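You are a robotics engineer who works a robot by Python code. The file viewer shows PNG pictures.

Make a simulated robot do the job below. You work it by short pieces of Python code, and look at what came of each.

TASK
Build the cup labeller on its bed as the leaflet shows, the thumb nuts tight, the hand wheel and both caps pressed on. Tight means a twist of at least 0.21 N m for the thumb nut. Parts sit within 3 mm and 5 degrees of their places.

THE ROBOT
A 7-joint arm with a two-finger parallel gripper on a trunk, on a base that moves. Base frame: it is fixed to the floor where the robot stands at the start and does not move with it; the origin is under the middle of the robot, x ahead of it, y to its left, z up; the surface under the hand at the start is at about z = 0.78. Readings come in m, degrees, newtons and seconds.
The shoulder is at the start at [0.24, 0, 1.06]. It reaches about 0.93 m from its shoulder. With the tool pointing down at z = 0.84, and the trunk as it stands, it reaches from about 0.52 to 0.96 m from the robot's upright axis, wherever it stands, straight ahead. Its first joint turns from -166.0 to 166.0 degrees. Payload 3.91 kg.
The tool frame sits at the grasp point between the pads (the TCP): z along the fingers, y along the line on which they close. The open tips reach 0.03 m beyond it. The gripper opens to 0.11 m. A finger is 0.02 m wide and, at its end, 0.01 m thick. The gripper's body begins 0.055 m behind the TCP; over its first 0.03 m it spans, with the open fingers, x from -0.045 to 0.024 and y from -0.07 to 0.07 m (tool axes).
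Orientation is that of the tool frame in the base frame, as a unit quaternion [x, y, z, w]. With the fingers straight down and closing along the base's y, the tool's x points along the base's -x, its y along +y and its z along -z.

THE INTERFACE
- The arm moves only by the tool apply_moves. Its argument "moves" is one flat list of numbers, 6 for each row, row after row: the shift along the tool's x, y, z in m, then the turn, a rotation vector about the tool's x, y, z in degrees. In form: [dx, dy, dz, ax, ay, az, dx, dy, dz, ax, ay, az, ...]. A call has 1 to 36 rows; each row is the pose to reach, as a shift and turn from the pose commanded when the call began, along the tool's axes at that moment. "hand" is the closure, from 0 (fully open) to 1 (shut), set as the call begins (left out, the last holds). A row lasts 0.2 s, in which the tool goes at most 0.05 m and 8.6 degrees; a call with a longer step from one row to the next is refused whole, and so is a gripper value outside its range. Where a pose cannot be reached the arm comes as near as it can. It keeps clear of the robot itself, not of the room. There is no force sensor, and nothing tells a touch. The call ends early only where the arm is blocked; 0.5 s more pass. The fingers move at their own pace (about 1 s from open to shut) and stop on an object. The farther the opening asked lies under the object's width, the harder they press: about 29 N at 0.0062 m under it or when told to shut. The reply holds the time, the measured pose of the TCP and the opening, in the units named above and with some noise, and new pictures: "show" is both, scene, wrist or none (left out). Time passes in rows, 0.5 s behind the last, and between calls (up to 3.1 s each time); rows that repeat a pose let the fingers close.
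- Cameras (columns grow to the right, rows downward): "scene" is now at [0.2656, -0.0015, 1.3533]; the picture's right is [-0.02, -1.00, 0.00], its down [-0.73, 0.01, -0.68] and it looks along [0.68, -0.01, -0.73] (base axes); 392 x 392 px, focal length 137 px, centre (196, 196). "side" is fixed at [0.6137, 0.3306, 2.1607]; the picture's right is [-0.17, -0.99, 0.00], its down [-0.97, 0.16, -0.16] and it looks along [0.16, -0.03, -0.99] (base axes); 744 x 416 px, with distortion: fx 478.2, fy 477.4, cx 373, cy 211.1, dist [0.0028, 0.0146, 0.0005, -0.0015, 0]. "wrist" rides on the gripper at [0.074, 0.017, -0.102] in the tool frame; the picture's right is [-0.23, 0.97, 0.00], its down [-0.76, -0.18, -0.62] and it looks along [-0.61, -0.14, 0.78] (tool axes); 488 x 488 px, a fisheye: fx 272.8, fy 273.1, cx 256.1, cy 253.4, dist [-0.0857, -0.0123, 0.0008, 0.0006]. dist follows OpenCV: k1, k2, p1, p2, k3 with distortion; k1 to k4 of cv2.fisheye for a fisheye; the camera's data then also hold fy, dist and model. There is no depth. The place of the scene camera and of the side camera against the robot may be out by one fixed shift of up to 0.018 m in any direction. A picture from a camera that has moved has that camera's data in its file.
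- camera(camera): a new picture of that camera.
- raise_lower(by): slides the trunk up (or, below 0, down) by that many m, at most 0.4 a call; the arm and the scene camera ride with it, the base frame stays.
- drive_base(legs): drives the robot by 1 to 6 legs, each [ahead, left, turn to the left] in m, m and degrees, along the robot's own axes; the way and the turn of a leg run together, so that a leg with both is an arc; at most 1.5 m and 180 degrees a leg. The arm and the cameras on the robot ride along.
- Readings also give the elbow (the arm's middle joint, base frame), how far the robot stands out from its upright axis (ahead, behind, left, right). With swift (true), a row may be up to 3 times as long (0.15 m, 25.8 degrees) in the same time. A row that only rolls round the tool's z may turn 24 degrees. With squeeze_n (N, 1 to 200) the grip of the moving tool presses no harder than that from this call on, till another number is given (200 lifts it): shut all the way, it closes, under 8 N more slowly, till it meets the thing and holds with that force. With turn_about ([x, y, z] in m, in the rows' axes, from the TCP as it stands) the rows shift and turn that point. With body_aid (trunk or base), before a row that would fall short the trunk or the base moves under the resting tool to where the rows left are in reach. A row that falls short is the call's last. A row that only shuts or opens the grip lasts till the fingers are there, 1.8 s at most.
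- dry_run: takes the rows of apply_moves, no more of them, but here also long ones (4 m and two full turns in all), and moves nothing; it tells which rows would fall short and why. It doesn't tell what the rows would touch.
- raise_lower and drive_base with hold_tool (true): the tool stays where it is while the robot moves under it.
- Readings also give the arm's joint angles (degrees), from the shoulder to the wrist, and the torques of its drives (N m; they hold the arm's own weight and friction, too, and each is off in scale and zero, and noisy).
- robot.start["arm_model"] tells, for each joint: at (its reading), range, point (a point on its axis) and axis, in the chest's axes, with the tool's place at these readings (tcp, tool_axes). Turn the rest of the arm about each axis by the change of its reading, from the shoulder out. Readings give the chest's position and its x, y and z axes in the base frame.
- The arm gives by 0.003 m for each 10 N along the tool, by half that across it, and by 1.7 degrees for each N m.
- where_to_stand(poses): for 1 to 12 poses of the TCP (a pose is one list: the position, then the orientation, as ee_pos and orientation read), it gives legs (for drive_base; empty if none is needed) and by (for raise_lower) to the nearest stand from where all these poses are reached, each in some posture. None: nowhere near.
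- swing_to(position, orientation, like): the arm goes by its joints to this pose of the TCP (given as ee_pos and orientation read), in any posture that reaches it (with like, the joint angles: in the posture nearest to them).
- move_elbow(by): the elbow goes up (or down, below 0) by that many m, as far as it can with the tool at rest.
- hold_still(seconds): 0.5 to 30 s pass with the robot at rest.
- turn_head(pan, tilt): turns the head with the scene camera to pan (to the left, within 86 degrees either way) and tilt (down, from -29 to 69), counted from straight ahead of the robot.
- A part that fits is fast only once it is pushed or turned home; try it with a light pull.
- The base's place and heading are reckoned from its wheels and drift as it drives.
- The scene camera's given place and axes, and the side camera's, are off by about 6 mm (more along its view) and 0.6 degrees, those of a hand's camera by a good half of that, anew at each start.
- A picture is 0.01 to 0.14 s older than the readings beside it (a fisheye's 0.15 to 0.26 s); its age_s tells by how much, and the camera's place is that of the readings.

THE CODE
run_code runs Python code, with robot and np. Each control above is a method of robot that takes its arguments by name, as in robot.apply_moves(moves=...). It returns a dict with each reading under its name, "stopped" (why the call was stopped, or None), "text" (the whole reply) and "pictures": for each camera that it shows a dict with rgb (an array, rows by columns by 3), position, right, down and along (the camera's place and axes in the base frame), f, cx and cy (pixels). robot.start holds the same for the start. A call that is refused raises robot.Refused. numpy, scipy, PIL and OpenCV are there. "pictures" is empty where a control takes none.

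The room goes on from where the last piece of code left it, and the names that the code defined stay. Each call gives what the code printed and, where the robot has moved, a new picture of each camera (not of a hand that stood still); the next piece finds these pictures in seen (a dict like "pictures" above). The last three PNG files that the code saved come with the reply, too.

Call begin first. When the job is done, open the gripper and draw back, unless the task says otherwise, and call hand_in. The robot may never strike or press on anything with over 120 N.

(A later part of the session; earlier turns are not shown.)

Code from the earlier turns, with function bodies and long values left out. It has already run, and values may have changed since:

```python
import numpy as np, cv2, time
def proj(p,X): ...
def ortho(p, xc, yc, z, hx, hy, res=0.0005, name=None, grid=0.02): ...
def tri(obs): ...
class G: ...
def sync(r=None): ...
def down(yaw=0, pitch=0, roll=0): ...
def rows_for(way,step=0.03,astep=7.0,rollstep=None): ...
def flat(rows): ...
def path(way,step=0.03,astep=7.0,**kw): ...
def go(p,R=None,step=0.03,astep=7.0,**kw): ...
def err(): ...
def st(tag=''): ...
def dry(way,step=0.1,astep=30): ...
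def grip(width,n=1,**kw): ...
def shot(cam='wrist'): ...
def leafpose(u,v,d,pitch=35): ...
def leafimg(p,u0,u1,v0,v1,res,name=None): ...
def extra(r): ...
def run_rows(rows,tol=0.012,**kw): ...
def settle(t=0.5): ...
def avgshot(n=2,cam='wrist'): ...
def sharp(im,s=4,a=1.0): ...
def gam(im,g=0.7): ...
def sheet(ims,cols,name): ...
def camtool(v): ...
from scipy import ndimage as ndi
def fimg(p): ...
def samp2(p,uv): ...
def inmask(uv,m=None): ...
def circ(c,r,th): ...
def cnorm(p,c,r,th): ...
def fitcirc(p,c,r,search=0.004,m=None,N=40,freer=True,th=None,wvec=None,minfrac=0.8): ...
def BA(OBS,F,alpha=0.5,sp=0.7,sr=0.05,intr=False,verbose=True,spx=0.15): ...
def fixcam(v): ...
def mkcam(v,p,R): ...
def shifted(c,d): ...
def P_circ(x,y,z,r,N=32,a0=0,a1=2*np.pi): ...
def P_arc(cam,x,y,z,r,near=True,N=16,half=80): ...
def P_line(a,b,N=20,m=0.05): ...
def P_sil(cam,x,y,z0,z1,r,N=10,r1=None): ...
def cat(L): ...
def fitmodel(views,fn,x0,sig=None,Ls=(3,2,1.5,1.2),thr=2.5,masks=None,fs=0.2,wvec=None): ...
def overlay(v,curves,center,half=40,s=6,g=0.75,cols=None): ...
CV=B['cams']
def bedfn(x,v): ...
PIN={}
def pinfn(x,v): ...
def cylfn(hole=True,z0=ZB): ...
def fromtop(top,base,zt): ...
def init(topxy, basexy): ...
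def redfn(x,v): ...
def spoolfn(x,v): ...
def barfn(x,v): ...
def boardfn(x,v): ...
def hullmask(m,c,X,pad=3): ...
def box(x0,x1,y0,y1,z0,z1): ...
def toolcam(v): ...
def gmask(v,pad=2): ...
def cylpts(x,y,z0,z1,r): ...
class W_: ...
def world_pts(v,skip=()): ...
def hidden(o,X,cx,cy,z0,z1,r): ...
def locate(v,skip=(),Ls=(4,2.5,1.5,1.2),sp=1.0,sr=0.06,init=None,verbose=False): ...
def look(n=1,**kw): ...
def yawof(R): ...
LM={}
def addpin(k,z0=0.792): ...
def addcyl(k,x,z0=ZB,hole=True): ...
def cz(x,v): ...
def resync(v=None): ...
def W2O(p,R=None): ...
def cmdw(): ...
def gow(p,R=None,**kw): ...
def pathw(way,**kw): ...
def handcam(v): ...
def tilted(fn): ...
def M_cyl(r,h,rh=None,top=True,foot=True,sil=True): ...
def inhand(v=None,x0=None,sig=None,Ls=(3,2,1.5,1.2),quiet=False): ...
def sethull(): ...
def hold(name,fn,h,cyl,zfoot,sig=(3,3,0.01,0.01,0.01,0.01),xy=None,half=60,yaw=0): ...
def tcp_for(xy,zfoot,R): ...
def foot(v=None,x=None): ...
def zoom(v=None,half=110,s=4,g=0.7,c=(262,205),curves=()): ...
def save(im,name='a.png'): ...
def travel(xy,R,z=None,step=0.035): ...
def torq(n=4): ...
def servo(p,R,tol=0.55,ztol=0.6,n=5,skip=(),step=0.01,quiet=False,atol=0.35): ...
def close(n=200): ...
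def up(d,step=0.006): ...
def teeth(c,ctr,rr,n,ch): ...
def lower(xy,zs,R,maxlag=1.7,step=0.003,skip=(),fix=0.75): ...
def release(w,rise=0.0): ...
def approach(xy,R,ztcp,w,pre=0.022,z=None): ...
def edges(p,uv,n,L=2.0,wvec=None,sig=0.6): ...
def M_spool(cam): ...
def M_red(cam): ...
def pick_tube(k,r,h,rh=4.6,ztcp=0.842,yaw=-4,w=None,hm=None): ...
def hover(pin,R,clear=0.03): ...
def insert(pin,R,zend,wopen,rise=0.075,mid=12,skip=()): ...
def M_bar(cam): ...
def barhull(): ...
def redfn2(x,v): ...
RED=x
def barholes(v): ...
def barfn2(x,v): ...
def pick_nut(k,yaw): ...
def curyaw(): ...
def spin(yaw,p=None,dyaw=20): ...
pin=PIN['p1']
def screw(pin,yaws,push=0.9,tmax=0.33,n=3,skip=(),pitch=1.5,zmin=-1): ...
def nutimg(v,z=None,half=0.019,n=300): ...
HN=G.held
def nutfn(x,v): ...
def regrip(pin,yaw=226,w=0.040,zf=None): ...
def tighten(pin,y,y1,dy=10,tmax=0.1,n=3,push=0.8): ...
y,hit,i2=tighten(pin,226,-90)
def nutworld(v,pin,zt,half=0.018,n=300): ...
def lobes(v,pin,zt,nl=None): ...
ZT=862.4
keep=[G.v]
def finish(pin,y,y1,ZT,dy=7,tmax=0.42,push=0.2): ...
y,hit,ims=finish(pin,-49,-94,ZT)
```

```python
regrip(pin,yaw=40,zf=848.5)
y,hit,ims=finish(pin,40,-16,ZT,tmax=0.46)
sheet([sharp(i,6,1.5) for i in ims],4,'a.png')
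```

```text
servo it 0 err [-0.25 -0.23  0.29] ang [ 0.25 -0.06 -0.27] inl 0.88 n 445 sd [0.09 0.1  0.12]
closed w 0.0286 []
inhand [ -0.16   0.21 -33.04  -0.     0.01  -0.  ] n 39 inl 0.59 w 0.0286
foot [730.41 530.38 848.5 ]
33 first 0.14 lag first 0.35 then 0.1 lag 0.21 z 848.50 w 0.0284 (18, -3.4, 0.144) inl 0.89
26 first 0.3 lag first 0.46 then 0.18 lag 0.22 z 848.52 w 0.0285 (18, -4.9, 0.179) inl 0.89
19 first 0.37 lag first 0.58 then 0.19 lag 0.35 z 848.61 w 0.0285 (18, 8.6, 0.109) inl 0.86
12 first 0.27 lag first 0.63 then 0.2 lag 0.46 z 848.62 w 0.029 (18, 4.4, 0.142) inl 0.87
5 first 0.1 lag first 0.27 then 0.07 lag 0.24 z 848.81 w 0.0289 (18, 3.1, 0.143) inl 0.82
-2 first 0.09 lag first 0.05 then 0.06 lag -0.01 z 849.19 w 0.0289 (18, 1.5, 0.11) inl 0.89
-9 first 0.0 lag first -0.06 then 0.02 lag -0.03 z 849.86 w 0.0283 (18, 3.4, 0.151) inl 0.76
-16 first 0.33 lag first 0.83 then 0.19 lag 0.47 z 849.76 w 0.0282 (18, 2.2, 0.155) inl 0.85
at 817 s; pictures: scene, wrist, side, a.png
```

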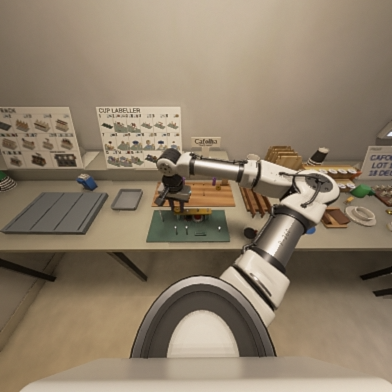

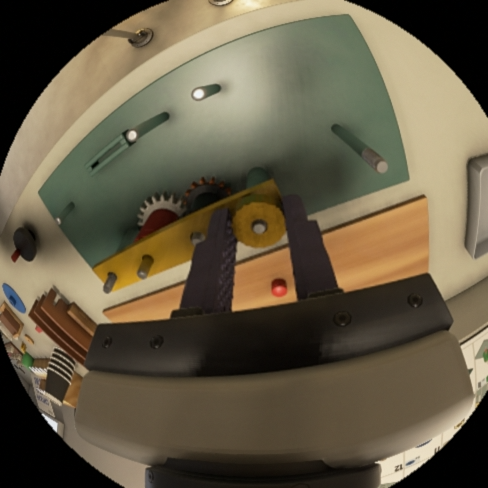

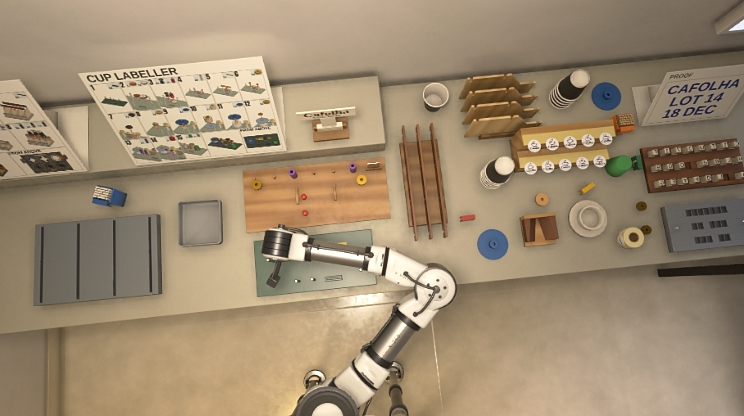

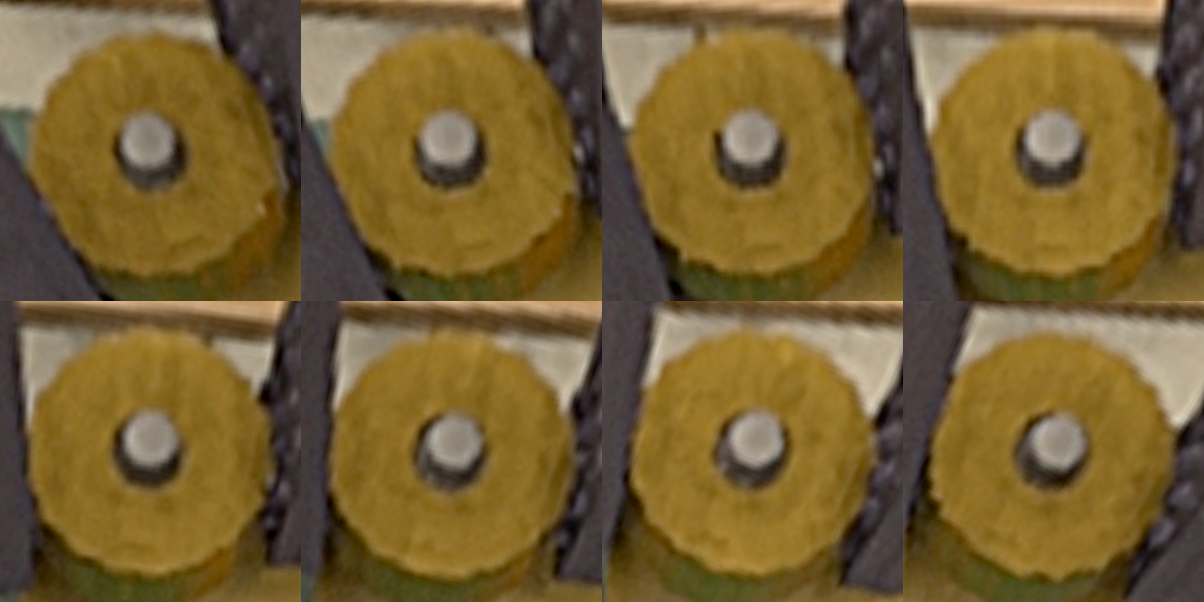

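```python
release(0.042); up(0.05,0.01); look(verbose=True); resync()
LM['nutA']=dict(cyl=[(pin[0]/1e3,pin[1]/1e3,0.848,0.8645,0.015)])
ims=pick_nut('nut3',-4)
xe=G.held['x'].copy(); G.held['sig']=np.array((1,0.3,0.03,0.1,0.1,0.01)); x,im=inhand()
G.held['x'][:2]=[(xe[0]+x[0])/2,0]; print(G.held['x'])
pin=PIN['p4']; up(0.04,0.02)
spin(100,[pin[0]/1e3,pin[1]/1e3,0.94]); print(G.q,G.r['text'].split('\n')[7])
Y0=206; spin(Y0); R=down(Y0); print(G.q,G.r['text'].split('\n')[7])
t=tcp_for(pin[:2],pin[2]+3,R)
servo(t+[0,0,0.015],R,step=0.01,tol=1,ztol=1); servo(t,R,step=0.005); x,im=inhand()
ok=lower(pin[:2],[864.4,862.5,860,857,854.5,853,851.5,850.5],R,maxlag=1.4)
x,im2=inhand(); print('foot',foot())
sheet(ims+[im2],3,'a.png')
```

```text
loc [729.64 529.73 932.86] corr [-0.8  -0.3  -0.06 -0.02  0.01  0.02] n 464 / 493 inl 0.83 sd [0.15 0.16 0.15]
servo it 1 err [ 0.35  0.65 -0.57] ang [-0.17 -0.16  0.05] inl 0.62 n 213 sd [0.15 0.13 0.15]
servo it 1 err [0.14 0.46 0.13] ang [-0.16 -0.13  0.06] inl 0.68 n 149 sd [0.12 0.12 0.14]
closed w 0.0287 []
loc [910.33 316.18 819.99] corr [-0.2  -0.18 -0.07 -0.01  0.   -0.  ] n 84 / 87 inl 0.88 sd [0.17 0.21 0.16]
expected in hand [  0.38  -0.38 -32.79]
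inhand [  0.27   0.37 -32.79  -0.01   1.39  -0.  ] n 46 inl 0.46 w 0.0287
loc [909.89 316.74 900.62] corr [-0.18 -0.47  0.48 -0.    0.01 -0.04] n 236 / 257 inl 0.81 sd [0.2  0.21 0.19]
inhand [  0.3   -0.07 -32.79  -0.02   2.16  -0.  ] n 46 inl 0.59 w 0.0287
inhand [  0.58   0.28 -32.8   -0.     0.01  -0.  ] n 43 inl 0.47 w 0.0287
[  0.4822   0.     -32.7948   0.       0.       0.    ]
[ 70.8  97.8 -74.  125.4 105.6 -97.9 -47.2] joints allow a turn about the tool's z of: [140.0, -120.0]
[  70.4   97.4  -73.7  125.1  105.5  -98.8 -153.1] joints allow a turn about the tool's z of: [150.0, -20.0]
servo it 1 err [-0.95  0.16  0.2 ] ang [ 0.06 -0.12 -0.03] inl 0.76 n 336 sd [0.15 0.15 0.16]
servo it 4 err [ 0.25 -0.14 -0.08] ang [ 0.05 -0.05 -0.02] inl 0.80 n 328 sd [0.12 0.15 0.16]
inhand [  0.63   0.64 -32.8   -0.     0.    -0.  ] n 36 inl 0.53 w 0.0287
foot z 864.4 err [ 0.16 -0.24  0.58] ang [ 0.1  -0.08 -0.04] w 0.0287 tq [ 0.61 12.62  8.28 -1.42 -0.03 -0.01 -0.04] inl 0.77
foot z 862.5 err [0.23 0.3  0.08] ang [ 0.07 -0.12 -0.08] w 0.0287 tq [ 0.1  12.61  8.3  -1.14  0.02  0.09 -0.02] inl 0.74
foot z 860.0 err [0.38 0.45 0.44] ang [ 0.04 -0.08 -0.01] w 0.0287 tq [ 0.4  12.68  8.36 -1.17  0.03  0.   -0.04] inl 0.79
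foot z 857.0 err [0.32 0.53 0.28] ang [ 0.   -0.07  0.01] w 0.0287 tq [ 0.31 12.92  8.36 -1.06 -0.07 -0.04 -0.05] inl 0.77
foot z 854.5 err [ 0.34  0.32 -0.05] ang [ 0.01 -0.01  0.01] w 0.0287 tq [-0.07 12.61  8.61 -1.22  0.04  0.19  0.  ] inl 0.80
foot z 853.0 err [-0.01 -0.06  0.13] ang [ 0.01 -0.07 -0.04] w 0.0287 tq [-0.37 13.04  8.8  -0.53  0.03  0.36 -0.09] inl 0.77
foot z 851.5 err [-0.04 -0.08  1.61] ang [ 0.04 -0.12 -0.03] w 0.0287 tq [ 0.11 11.92  6.94 -0.98  0.02  0.2  -0.05] inl 0.78
LAG
inhand [  0.16   0.44 -32.8   -0.     0.     0.  ] n 43 inl 0.60 w 0.0287
foot [721.6185 403.8962 853.1139]
at 856 s; pictures: scene, wrist, side, a.png
```

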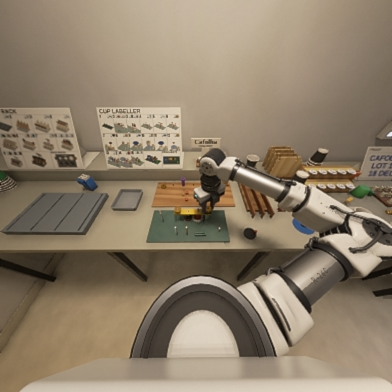

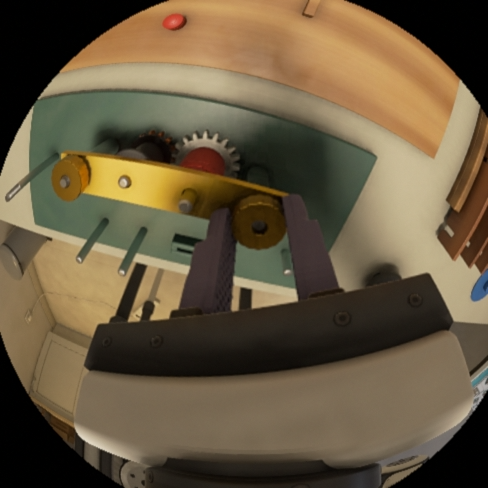

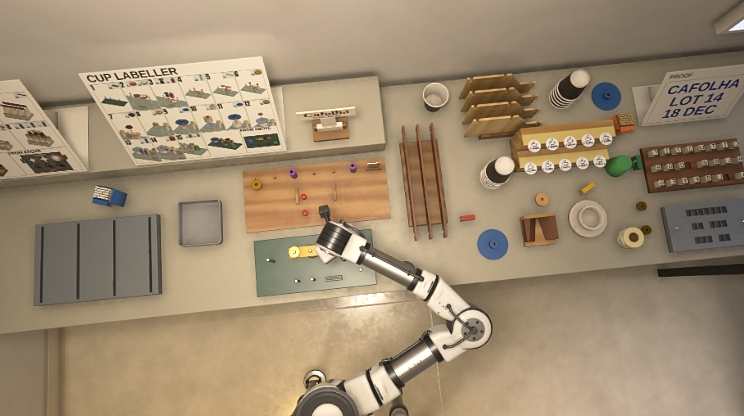

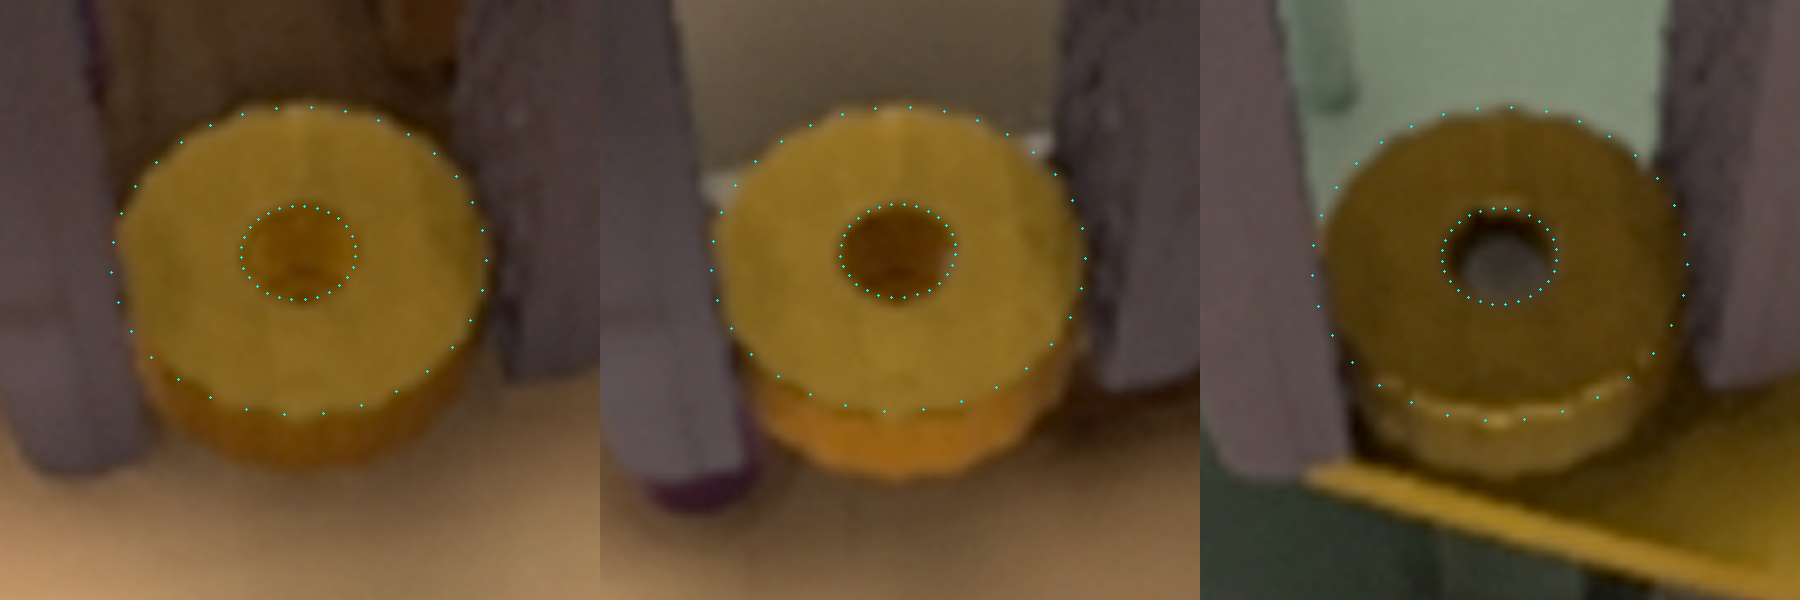

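```python
print(G.r['text'])
p0=cmdw()[0]
rows=[(p0,down(206-20*i)) for i in range(1,9)]
print(robot.dry_run(moves=flat(rows))['text'])
r=robot.dry_run(moves=sum([[0,0,0,0,0,20.*i] for i in range(1,16)],[])); print(r['text'])
print(robot.apply_moves(moves=[0]*6)['text'])
```

```text
t: 856.4
ee_pos: [0.7221, 0.4041, 0.8848]
orientation: [0.974, 0.225, 0.001, 0.0]
width: 0.0287
joint angles: [70.7, 93.0, -80.6, 127.3, 98.0, -95.5, -152.7]
joint torques: [0.11, 11.92, 6.94, -0.98, 0.02, 0.2, -0.05]
elbow: [0.4792, 0.1388, 1.0491]
trunk travel left (down, up): [-0.541, 0.142]
robot x, y, heading: [0.1121, 0.4892, -3.9]
stands out: [0.711, 0.34, 0.34, 0.393]
chest position: [0.2511, 0.4833, 1.0265]
chest axes: [[0.9977, -0.0685, 0.0003], [0.0685, 0.9977, 0.0], [-0.0003, 0.0, 1.0]]
head pan, tilt: [-0.1, 47.0]
every row is in reach
every row is in reach
t: 856.7
ee_pos: [0.7221, 0.4041, 0.8848]
orientation: [0.974, 0.225, 0.001, 0.0]
width: 0.0287
joint angles: [70.7, 93.0, -80.6, 127.3, 98.0, -95.5, -152.7]
joint torques: [0.15, 11.86, 6.41, -0.8, -0.03, 0.18, -0.1]
elbow: [0.4792, 0.1388, 1.0491]
joints allow a turn about the tool's z of: [280.0, -20.0]
trunk travel left (down, up): [-0.541, 0.142]
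robot x, y, heading: [0.1121, 0.4892, -3.9]
stands out: [0.711, 0.34, 0.34, 0.393]
chest position: [0.2511, 0.4833, 1.0265]
chest axes: [[0.9977, -0.0685, 0.0003], [0.0685, 0.9977, 0.0], [-0.0003, 0.0, 1.0]]
head pan, tilt: [-0.1, 47.0]
at 857 s; pictures: scene, wrist, side
```

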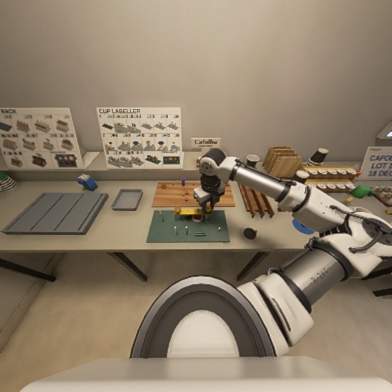

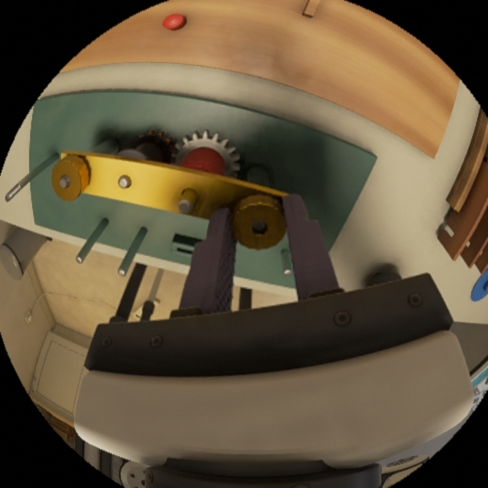

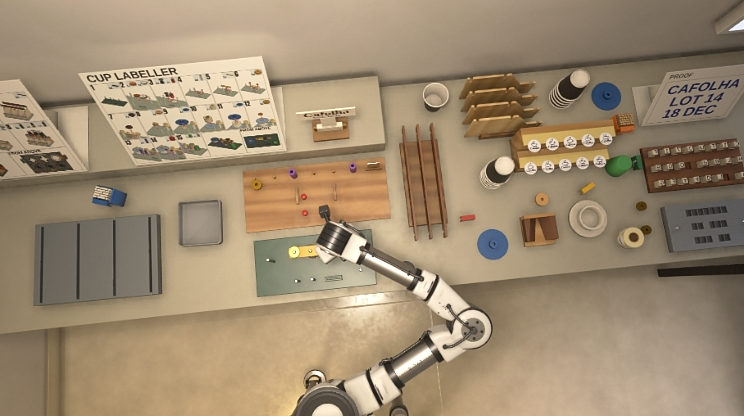

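```python
def stroke(pin,y0,y1,dy=60,push=0.8,tmax=0.12):
    y=y0
    while y>y1:
        d=min(dy,y-y1); y-=d; zf=foot()[2]-push-1.5*d/360
        r=spin(y,tcp_for(pin[:2],zf,down(y))); T0=r['joint torques'][6]; v=look(); f=foot()
        print('yaw',y,'z %.2f'%f[2],'err',(f-np.r_[pin[:2],zf]).round(1),'t7 first',T0,'t567',G.r['joint torques'][4:],'w',G.w,'j7',G.q[6],'inl %.2f'%v['fit']['inl'])
        if T0+0.04>tmax: return y,True
    return y,False
for k in range(4):
    if k: regrip(pin,yaw=206)
    y,hit=stroke(pin,206,-94,tmax=0.2)
    if hit: break
save(zoom(half=70,s=5))
```

```text
yaw 146 z 852.85 err [0.1 0.2 0.8] t7 first -0.1 t567 [0.08, 0.03, -0.02] w 0.0287 j7 -93.2 inl 0.80
yaw 86 z 852.57 err [0.1 0.3 0.8] t7 first -0.03 t567 [-0.03, -0.08, -0.05] w 0.0287 j7 -34.2 inl 0.82
yaw 26 z 852.89 err [0.3 0.2 1.4] t7 first -0.03 t567 [0.07, 0.05, -0.15] w 0.0287 j7 24.3 inl 0.81
yaw -34 z 852.51 err [ 0.3 -0.5  0.7] t7 first -0.06 t567 [-0.34, 0.48, -0.08] w 0.0287 j7 84.9 inl 0.81
yaw -94 z 851.69 err [ 0.1 -0.1  0.2] t7 first 0.02 t567 [0.27, 0.67, -0.08] w 0.0287 j7 144.3 inl 0.77
servo it 1 err [ 0.2  -0.24 -0.33] ang [ 0.16 -0.19 -0.09] inl 0.77 n 324 sd [0.12 0.13 0.14]
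closed w 0.0288 []
inhand [  0.64   0.35 -32.33   0.     0.01  -0.  ] n 33 inl 0.61 w 0.0288
foot [722.01 404.11 851.69]
yaw 146 z 851.39 err [0.2 0.1 0.7] t7 first -0.08 t567 [0.6, -0.36, 0.02] w 0.0288 j7 -92.4 inl 0.84
yaw 86 z 851.22 err [0.1 0.  0.9] t7 first 0.02 t567 [0.91, 0.16, -0.06] w 0.0288 j7 -32.5 inl 0.86
yaw 26 z 851.40 err [0.1 0.1 1.2] t7 first -0.05 t567 [0.09, 0.03, 0.01] w 0.0288 j7 26.8 inl 0.83
yaw -34 z 850.91 err [ 0.  -0.3  0.6] t7 first -0.09 t567 [0.26, 0.5, -0.05] w 0.0288 j7 86.0 inl 0.81
yaw -94 z 850.15 err [0.1 0.1 0.3] t7 first -0.01 t567 [0.19, 0.12, 0.03] w 0.0288 j7 144.4 inl 0.77
servo it 2 err [-0.08 -0.05  0.37] ang [ 0.05  0.02 -0.18] inl 0.81 n 314 sd [0.11 0.13 0.14]
closed w 0.0288 []
inhand [ -0.     0.18 -33.11  -0.    -0.     0.  ] n 43 inl 0.79 w 0.0288
foot [721.58 403.72 850.15]
yaw 146 z 849.94 err [-0.1  0.3  0.8] t7 first -0.06 t567 [-0.11, -0.03, -0.04] w 0.0288 j7 -92.1 inl 0.85
yaw 86 z 849.75 err [0.1 0.4 0.9] t7 first 0.01 t567 [0.02, -0.17, -0.1] w 0.0288 j7 -32.3 inl 0.83
yaw 26 z 850.01 err [0.5 0.1 1.3] t7 first -0.05 t567 [0.22, -0.86, -0.02] w 0.0288 j7 27.2 inl 0.84
yaw -34 z 849.66 err [ 0.5 -0.5  0.7] t7 first -0.02 t567 [0.54, -0.35, -0.09] w 0.0288 j7 87.0 inl 0.80
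yaw -94 z 848.96 err [ 0.2 -0.2  0.4] t7 first -0.02 t567 [0.4, -0.45, -0.06] w 0.029 j7 145.4 inl 0.82
servo it 1 err [0.22 0.31 0.34] ang [ 0.06 -0.12 -0.04] inl 0.83 n 321 sd [0.11 0.12 0.14]
closed w 0.0284 []
inhand [  0.69   0.02 -32.99  -0.    -0.     0.  ] n 41 inl 0.66 w 0.0284
foot [721.98 404.05 848.96]
yaw 146 z 848.78 err [0.3 0.1 0.9] t7 first -0.01 t567 [0.3, 0.58, -0.04] w 0.0284 j7 -92.1 inl 0.84
yaw 86 z 848.59 err [ 0.1 -0.1  0.9] t7 first -0.01 t567 [0.37, 0.52, -0.05] w 0.0284 j7 -32.2 inl 0.84
yaw 26 z 848.50 err [-0.  0.  1.] t7 first -0.04 t567 [0.07, 0.03, -0.13] w 0.0284 j7 27.0 inl 0.86
yaw -34 z 848.62 err [ 0.1 -0.3  1.2] t7 first -0.02 t567 [0.23, 0.64, -0.11] w 0.0284 j7 87.2 inl 0.81
yaw -94 z 847.69 err [0.1 0.1 0.1] t7 first 0.02 t567 [-0.05, 0.19, -0.08] w 0.0284 j7 146.4 inl 0.78
at 955 s; pictures: scene, wrist, side, a.png
```

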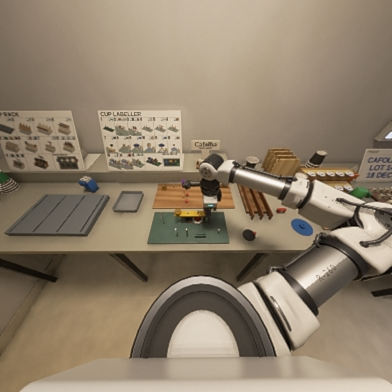

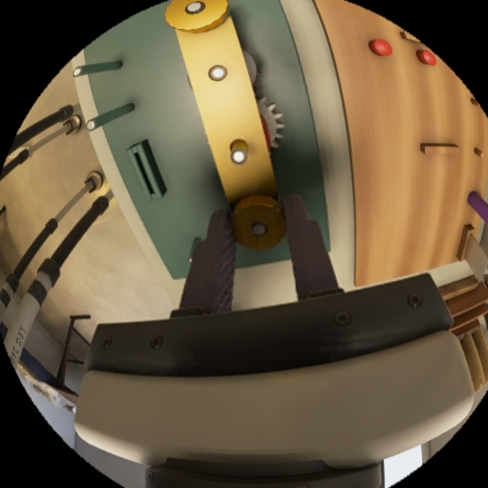

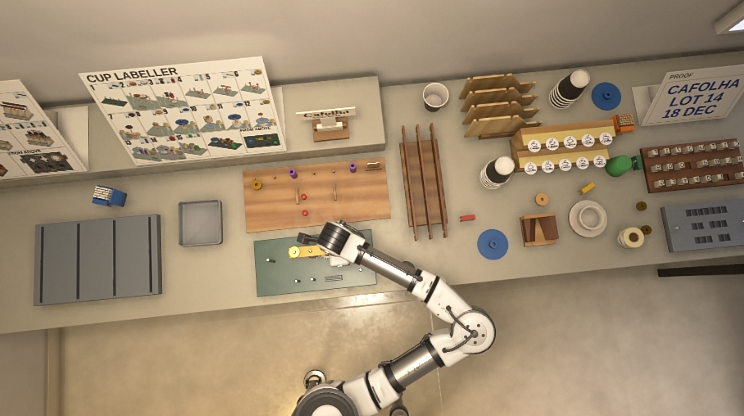

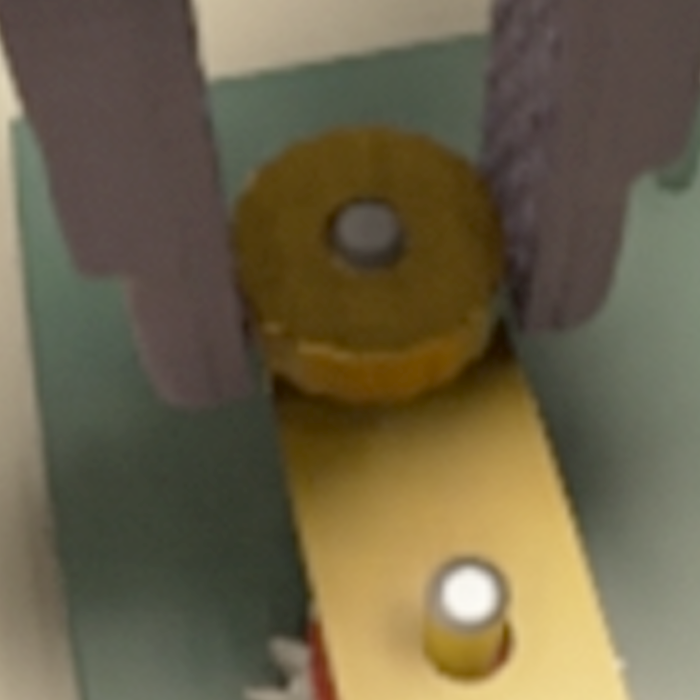

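```python
regrip(pin,yaw=206,zf=848.9)
y,hit=stroke(pin,206,-94,dy=30,push=0.5,tmax=0.36)
if not hit:
    regrip(pin,yaw=110,zf=848.6); y=110
y,hit,ims=finish(pin,y,y-112,862.2,tmax=0.48)
sheet([sharp(i,6,1.5) for i in ims[-8:]],4,'a.png')
```

```text
servo it 0 err [ 0.08 -0.01 -0.06] ang [ 0.14 -0.13 -0.  ] inl 0.82 n 312 sd [0.11 0.12 0.14]
closed w 0.0287 []
inhand [ -0.29   0.17 -32.63  -0.    -0.     0.  ] n 39 inl 0.59 w 0.0287
foot [721.77 403.92 848.9 ]
yaw 176 z 848.69 err [0.2 0.1 0.4] t7 first 0.01 t567 [-0.07, -0.06, -0.1] w 0.0287 j7 -122.4 inl 0.83
yaw 146 z 848.66 err [0.1 0.2 0.6] t7 first 0.02 t567 [-0.07, -0.06, -0.07] w 0.0286 j7 -92.5 inl 0.84
yaw 116 z 848.57 err [0.1 0.2 0.5] t7 first 0.02 t567 [-0.06, -0.04, -0.17] w 0.0286 j7 -62.6 inl 0.85
yaw 86 z 848.43 err [0.1 0.2 0.5] t7 first 0.01 t567 [-0.1, -0.05, -0.13] w 0.0286 j7 -32.6 inl 0.83
yaw 56 z 848.54 err [0.2 0.1 0.7] t7 first -0.03 t567 [-0.12, -0.02, -0.03] w 0.0286 j7 -2.5 inl 0.92
yaw 26 z 848.79 err [0.3 0.1 0.9] t7 first -0.08 t567 [-0.1, -0.03, -0.05] w 0.0286 j7 27.3 inl 0.83
yaw -4 z 848.40 err [0.1 0.2 0.2] t7 first 0.03 t567 [0.01, -0.03, -0.06] w 0.0286 j7 57.3 inl 0.86
yaw -34 z 847.95 err [ 0.1 -0.3  0.2] t7 first 0.05 t567 [-0.03, 0.03, -0.04] w 0.0286 j7 87.5 inl 0.79
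yaw -64 z 847.89 err [ 0.3 -0.3  0.6] t7 first 0.15 t567 [0.03, -0.01, 0.06] w 0.0286 j7 117.5 inl 0.80
yaw -94 z 847.76 err [ 0.2 -0.   0.5] t7 first 0.19 t567 [0.01, 0.05, 0.04] w 0.0286 j7 147.2 inl 0.77
servo it 1 err [ 0.36 -0.04  0.14] ang [0.31 0.06 0.03] inl 0.82 n 376 sd [0.13 0.11 0.14]
closed w 0.0289 []
inhand [  0.05   0.96 -32.83  -0.     0.    -0.  ] n 35 inl 0.63 w 0.0289
foot [721.69 404.02 848.6 ]
103 first 0.17 lag first 0.56 then 0.02 lag 0.23 z 848.56 w 0.0289 (18, -0.5, 0.061) inl 0.84
96 first 0.25 lag first 0.65 then 0.13 lag 0.42 z 848.47 w 0.0289 (18, 1.8, 0.022) inl 0.81
89 first 0.16 lag first 0.84 then 0.05 lag 0.58 z 848.50 w 0.0289 (18, -7.1, 0.188) inl 0.82
82 first 0.06 lag first 0.38 then 0.06 lag 0.21 z 848.28 w 0.0286 (18, 9.2, 0.096) inl 0.87
75 first 0.21 lag first 0.62 then 0.16 lag 0.34 z 848.37 w 0.0283 (18, -9.2, 0.141) inl 0.89
68 first 0.08 lag first 0.40 then 0.06 lag 0.30 z 848.38 w 0.0283 (18, 2.2, 0.067) inl 0.92
61 first 0.15 lag first 0.85 then 0.08 lag 0.60 z 848.37 w 0.0283 (18, -2.4, 0.179) inl 0.91
54 first 0.25 lag first 0.62 then 0.13 lag 0.32 z 848.39 w 0.0283 (18, 8.6, 0.158) inl 0.91
47 first 0.36 lag first 0.80 then 0.18 lag 0.39 z 848.46 w 0.0283 (18, 2.5, 0.152) inl 0.90
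40 first 0.27 lag first 0.60 then 0.14 lag 0.27 z 848.46 w 0.0283 (18, -2.2, 0.155) inl 0.85
33 first 0.34 lag first 0.72 then 0.13 lag 0.31 z 848.34 w 0.0283 (18, 9.7, 0.167) inl 0.88
26 first 0.37 lag first 0.71 then 0.23 lag 0.37 z 848.61 w 0.0284 (18, 4.3, 0.133) inl 0.84
19 first 0.38 lag first 0.92 then 0.22 lag 0.52 z 848.42 w 0.0284 (18, -2.5, 0.174) inl 0.89
12 first 0.38 lag first 0.97 then 0.17 lag 0.67 z 848.68 w 0.0286 (18, -7.3, 0.126) inl 0.86
5 first 0.2 lag first 0.84 then 0.17 lag 0.63 z 848.44 w 0.0287 (18, -9.6, 0.121) inl 0.88
-2 first 0.16 lag first 0.62 then 0.13 lag 0.54 z 848.29 w 0.0291 (18, -9.3, 0.158) inl 0.80
at 1016 s; pictures: scene, wrist, side, a.png
```

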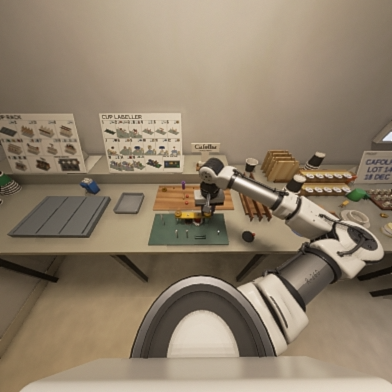

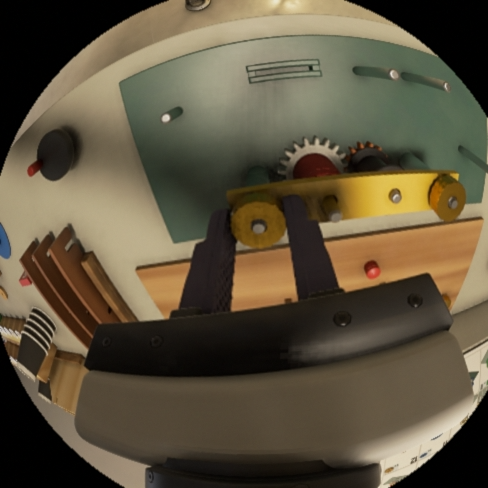

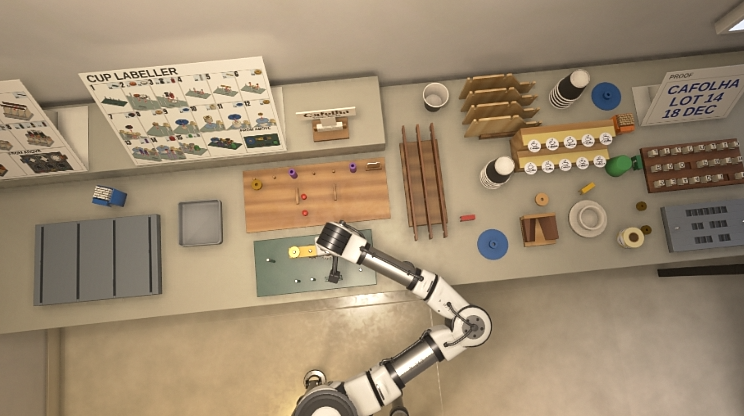

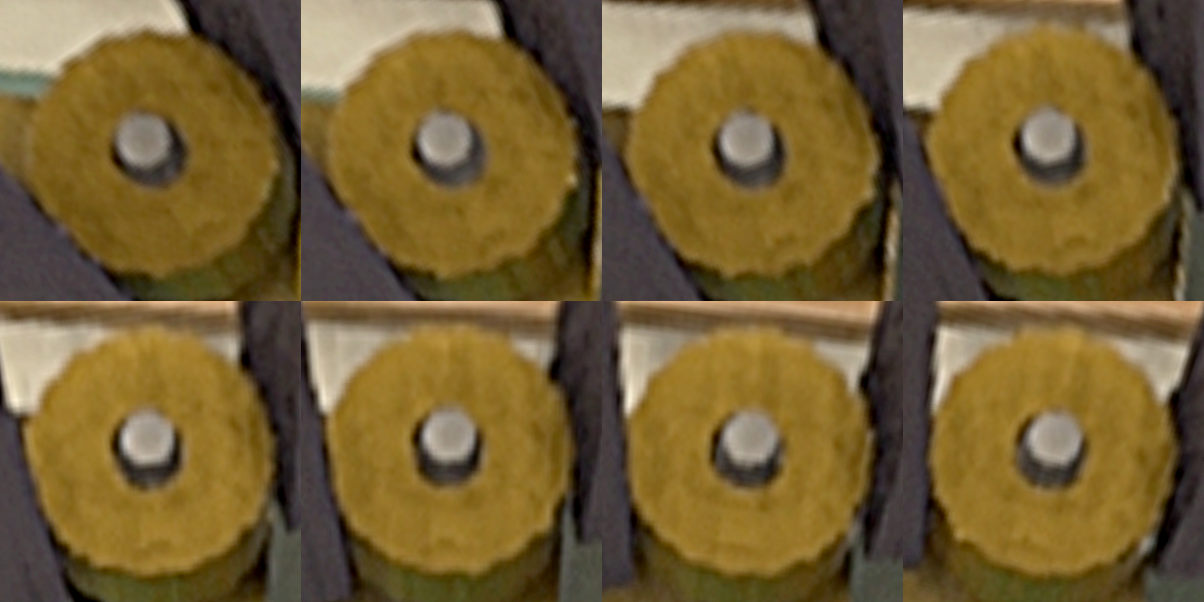

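```python
release(0.042); up(0.06,0.01); look(verbose=True); resync()
LM['nutB']=dict(cyl=[(pin[0]/1e3,pin[1]/1e3,0.848,0.8645,0.015)])
grip(0.09)
WV=[]
for (x,y,z,a,b) in [(0.66,0.27,0.90,-4,0),(0.64,0.27,0.88,-94,0),(0.64,0.235,0.87,86,0),(0.66,0.25,0.88,150,0),(0.65,0.25,0.86,86,-25)]:
    if b==0: spin(a,[x,y,0.93])
    t=dry([([x,y,z],down(a,b))])
    if 'every' not in t: print(t); continue
    if b: continue
    gow([x,y,z],down(a,b),step=0.015); WV.append(look(verbose=True)); gow([x,y,0.93],down(a))
sheet([overlay(v,[],[0.634,0.235,0.80],half=55,s=4,g=0.55) for v in WV]+[overlay(CV[i],[],[0.634,0.235,0.80],half=27.5,s=8,g=0.55) for i in (0,10,11,20)],4,'a.png')
```

```text
loc [722.61 405.04 940.78] corr [ 0.57  0.72 -0.71  0.02  0.   -0.01] n 391 / 416 inl 0.82 sd [0.17 0.23 0.19]
loc [658.56 268.43 900.31] corr [ 0.06 -0.17 -0.01 -0.01  0.03  0.04] n 173 / 181 inl 0.74 sd [0.22 0.21 0.36]
loc [639.8  269.09 879.86] corr [ 0.32  0.11 -0.1   0.    0.03  0.  ] n 103 / 103 inl 0.98 sd [0.16 0.17 0.28]
loc [639.01 235.76 869.31] corr [ 0.37  0.79  0.12  0.    0.04 -0.03] n 119 / 135 inl 0.72 sd [0.34 0.34 0.41]
loc [659.86 252.15 881.2 ] corr [ 0.24  2.71  0.57 -0.01  0.05 -0.  ] n 198 / 228 inl 0.83 sd [0.21 0.27 0.3 ]
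at 1043 s; pictures: scene, wrist, side, a.png
```

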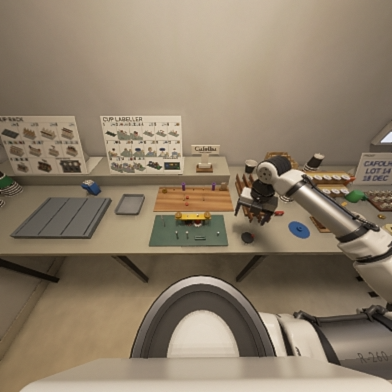

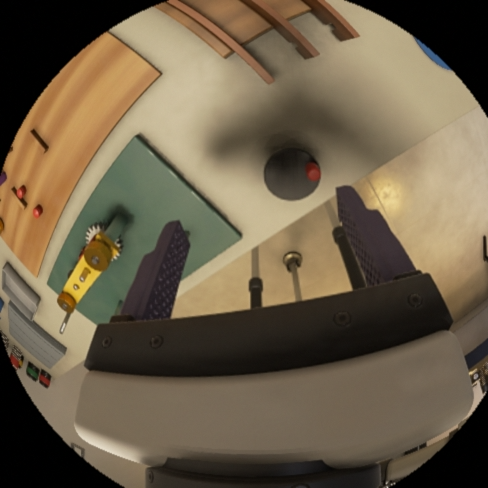

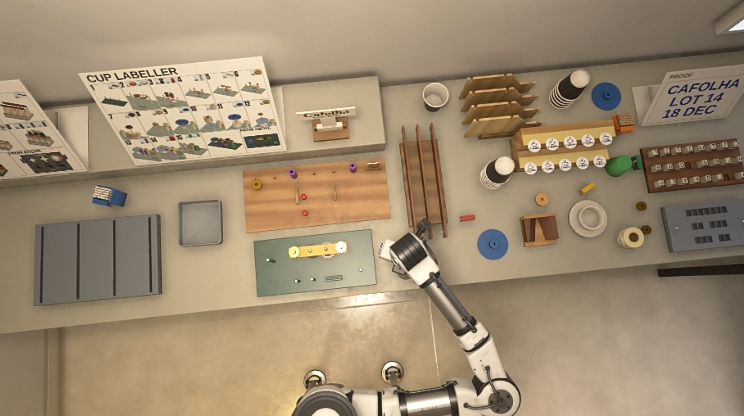

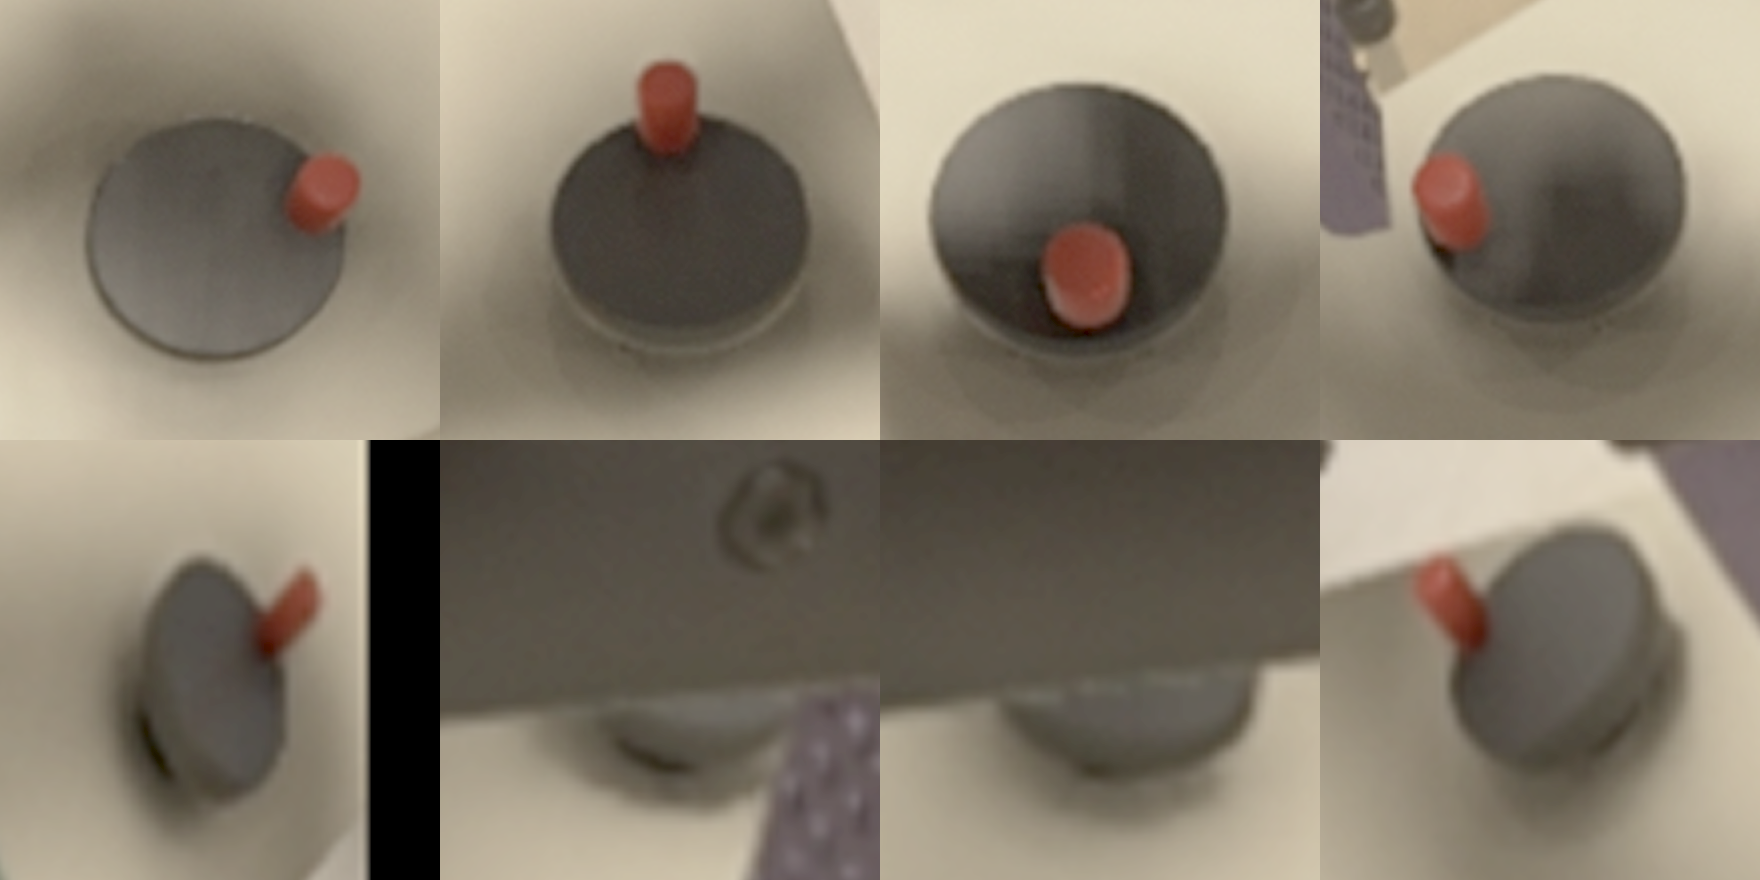

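```python
def wheelfn(x,v):
    cx,cy,zt,r,th,hx,hy,hz,hr=np.array(x)/1e3; cam=v['position']
    return cat([P_arc(cam,cx,cy,zt,r,False,30,88),P_arc(cam,cx,cy,zt,r,True,16,60),P_arc(cam,cx,cy,zt-th,r,True,20,70),P_arc(cam,hx,hy,hz,hr,False,10,80),P_sil(cam,hx,hy,zt+0.002,hz-0.002,hr,6)])
def ovpix(v,center,half,s,a):
    c=proj(v,np.asarray(center,float)); n=2*half*s; return c-(np.array(a)-n/2)/s
cc=[0.634,0.235,0.80]
Xc,e=tri([(WV[0],ovpix(WV[0],cc,55,4,(217,236))),(WV[1],ovpix(WV[1],cc,55,4,(240,220))),(WV[2],ovpix(WV[2],cc,55,4,(198,211)))]); print(Xc,e)
Xh,e=tri([(WV[0],ovpix(WV[0],cc,55,4,(330,182))),(WV[1],ovpix(WV[1],cc,55,4,(228,85))),(WV[2],ovpix(WV[2],cc,55,4,(205,259)))]); print(Xh,e)
vs=WV[:3]+[CV[i] for i in (1,2,20,21,12,15)]
x,info=fitmodel(vs,wheelfn,np.r_[Xc*1e3,24,8,Xh*1e3,5]); print(x.round(2),info['inl'],info['sd'].round(2)); WH=x
sheet([overlay(v,[wheelfn(x,v)],cc,half=55,s=4,g=0.55) for v in (WV+vs[3:7])],4,'a.png')
```

```text
[0.6306 0.2371 0.8015] [7.906727068695598e-05, 0.00012395586183465632, 0.00012175882602844596]
[0.6277 0.2196 0.822 ] [0.00028485231849628614, 0.00033304326636386027, 0.00017724984307039622]
[630.61 237.09 803.42  25.48   7.67 627.62 219.26 822.01   5.88] 0.6705882352941176 [0.06 0.06 0.13 0.07 0.35 0.06 0.08 0.16 0.06]
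at 1043 s; pictures: a.png
```

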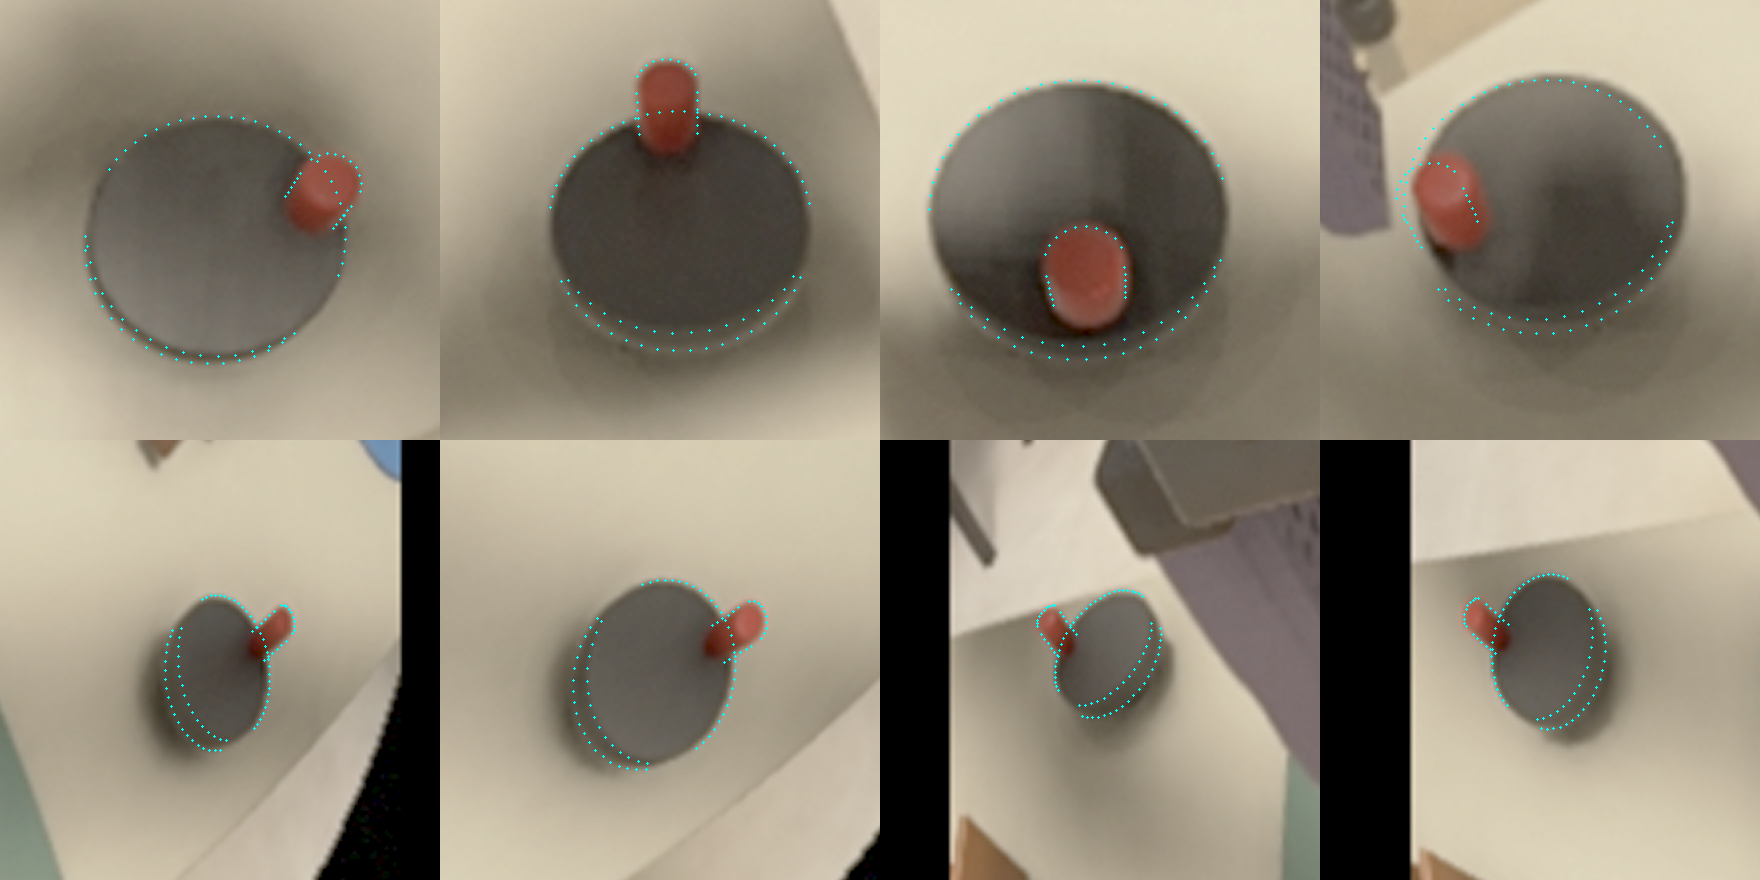

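```python
ZTAB=783.0
xw=WH.copy(); LM['wheel']=dict(fn=lambda v:wheelfn(xw,v),cyl=[(xw[0]/1e3,xw[1]/1e3,0.783,0.803,0.025)])
G.cp=G.p.copy(); spin(80.5,[WH[0]/1e3,WH[1]/1e3,0.93]); R=down(80.5)
approach(WH[:2],R,0.8205,0.064,pre=0.03,z=0.93)
del LM['wheel']
close(200); look(verbose=True)
def M_wheel(cam): return cat([P_arc(cam,0,0,0.0203,0.0255,False,30,88),P_arc(cam,0,0,0.0203,0.0255,True,16,60),P_arc(cam,0,0,0.0125,0.0255,True,20,70)])
hold('wheel',M_wheel,26,[(0,21,26),(20,40,25)],ZTAB,xy=WH[:2],sig=(1,0.3,0.03,0.1,0.3,0.01),half=70)
x1,im1=inhand()
up(0.02); up(0.09,0.02); look(verbose=True); x2,im2=inhand()
R=down(85.96); pin=np.r_[RED[:2],863.3]
x3,im3=hover(pin,R)
sheet([im1,im2,im3],3,'a.png')
```

```text
servo it 1 err [-0.7  -0.24 -0.32] ang [ 0.27 -0.06  0.01] inl 0.83 n 133 sd [0.12 0.19 0.36]
servo it 1 err [0.1  0.35 0.16] ang [ 0.22 -0.09  0.03] inl 0.79 n 122 sd [0.1  0.18 0.27]
closed w 0.05 []
loc [631.68 238.35 819.78] corr [-0.05  1.51  0.6   0.   -0.01  0.03] n 34 / 39 inl 0.82 sd [0.93 0.53 0.73]
expected in hand [ -1.56   0.85 -36.78]
inhand [ -1.13  -0.03 -36.78  -0.     1.43   0.  ] n 57 inl 0.91 w 0.05
loc [631.74 237.08 929.25] corr [ 0.36 -0.29 -0.4  -0.01  0.01 -0.01] n 43 / 43 inl 1.00 sd [0.67 0.45 0.82]
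inhand [ -1.2    0.02 -36.78  -0.01  -1.35  -0.  ] n 42 inl 0.90 w 0.05
servo it 1 err [-0.68 -0.29 -0.8 ] ang [-0.17 -0.16 -0.03] inl 0.85 n 470 sd [0.15 0.14 0.15]
inhand [ -1.1    0.05 -36.78  -0.     1.26  -0.  ] n 54 inl 0.76 w 0.05
at 1062 s; pictures: scene, wrist, side, a.png
```

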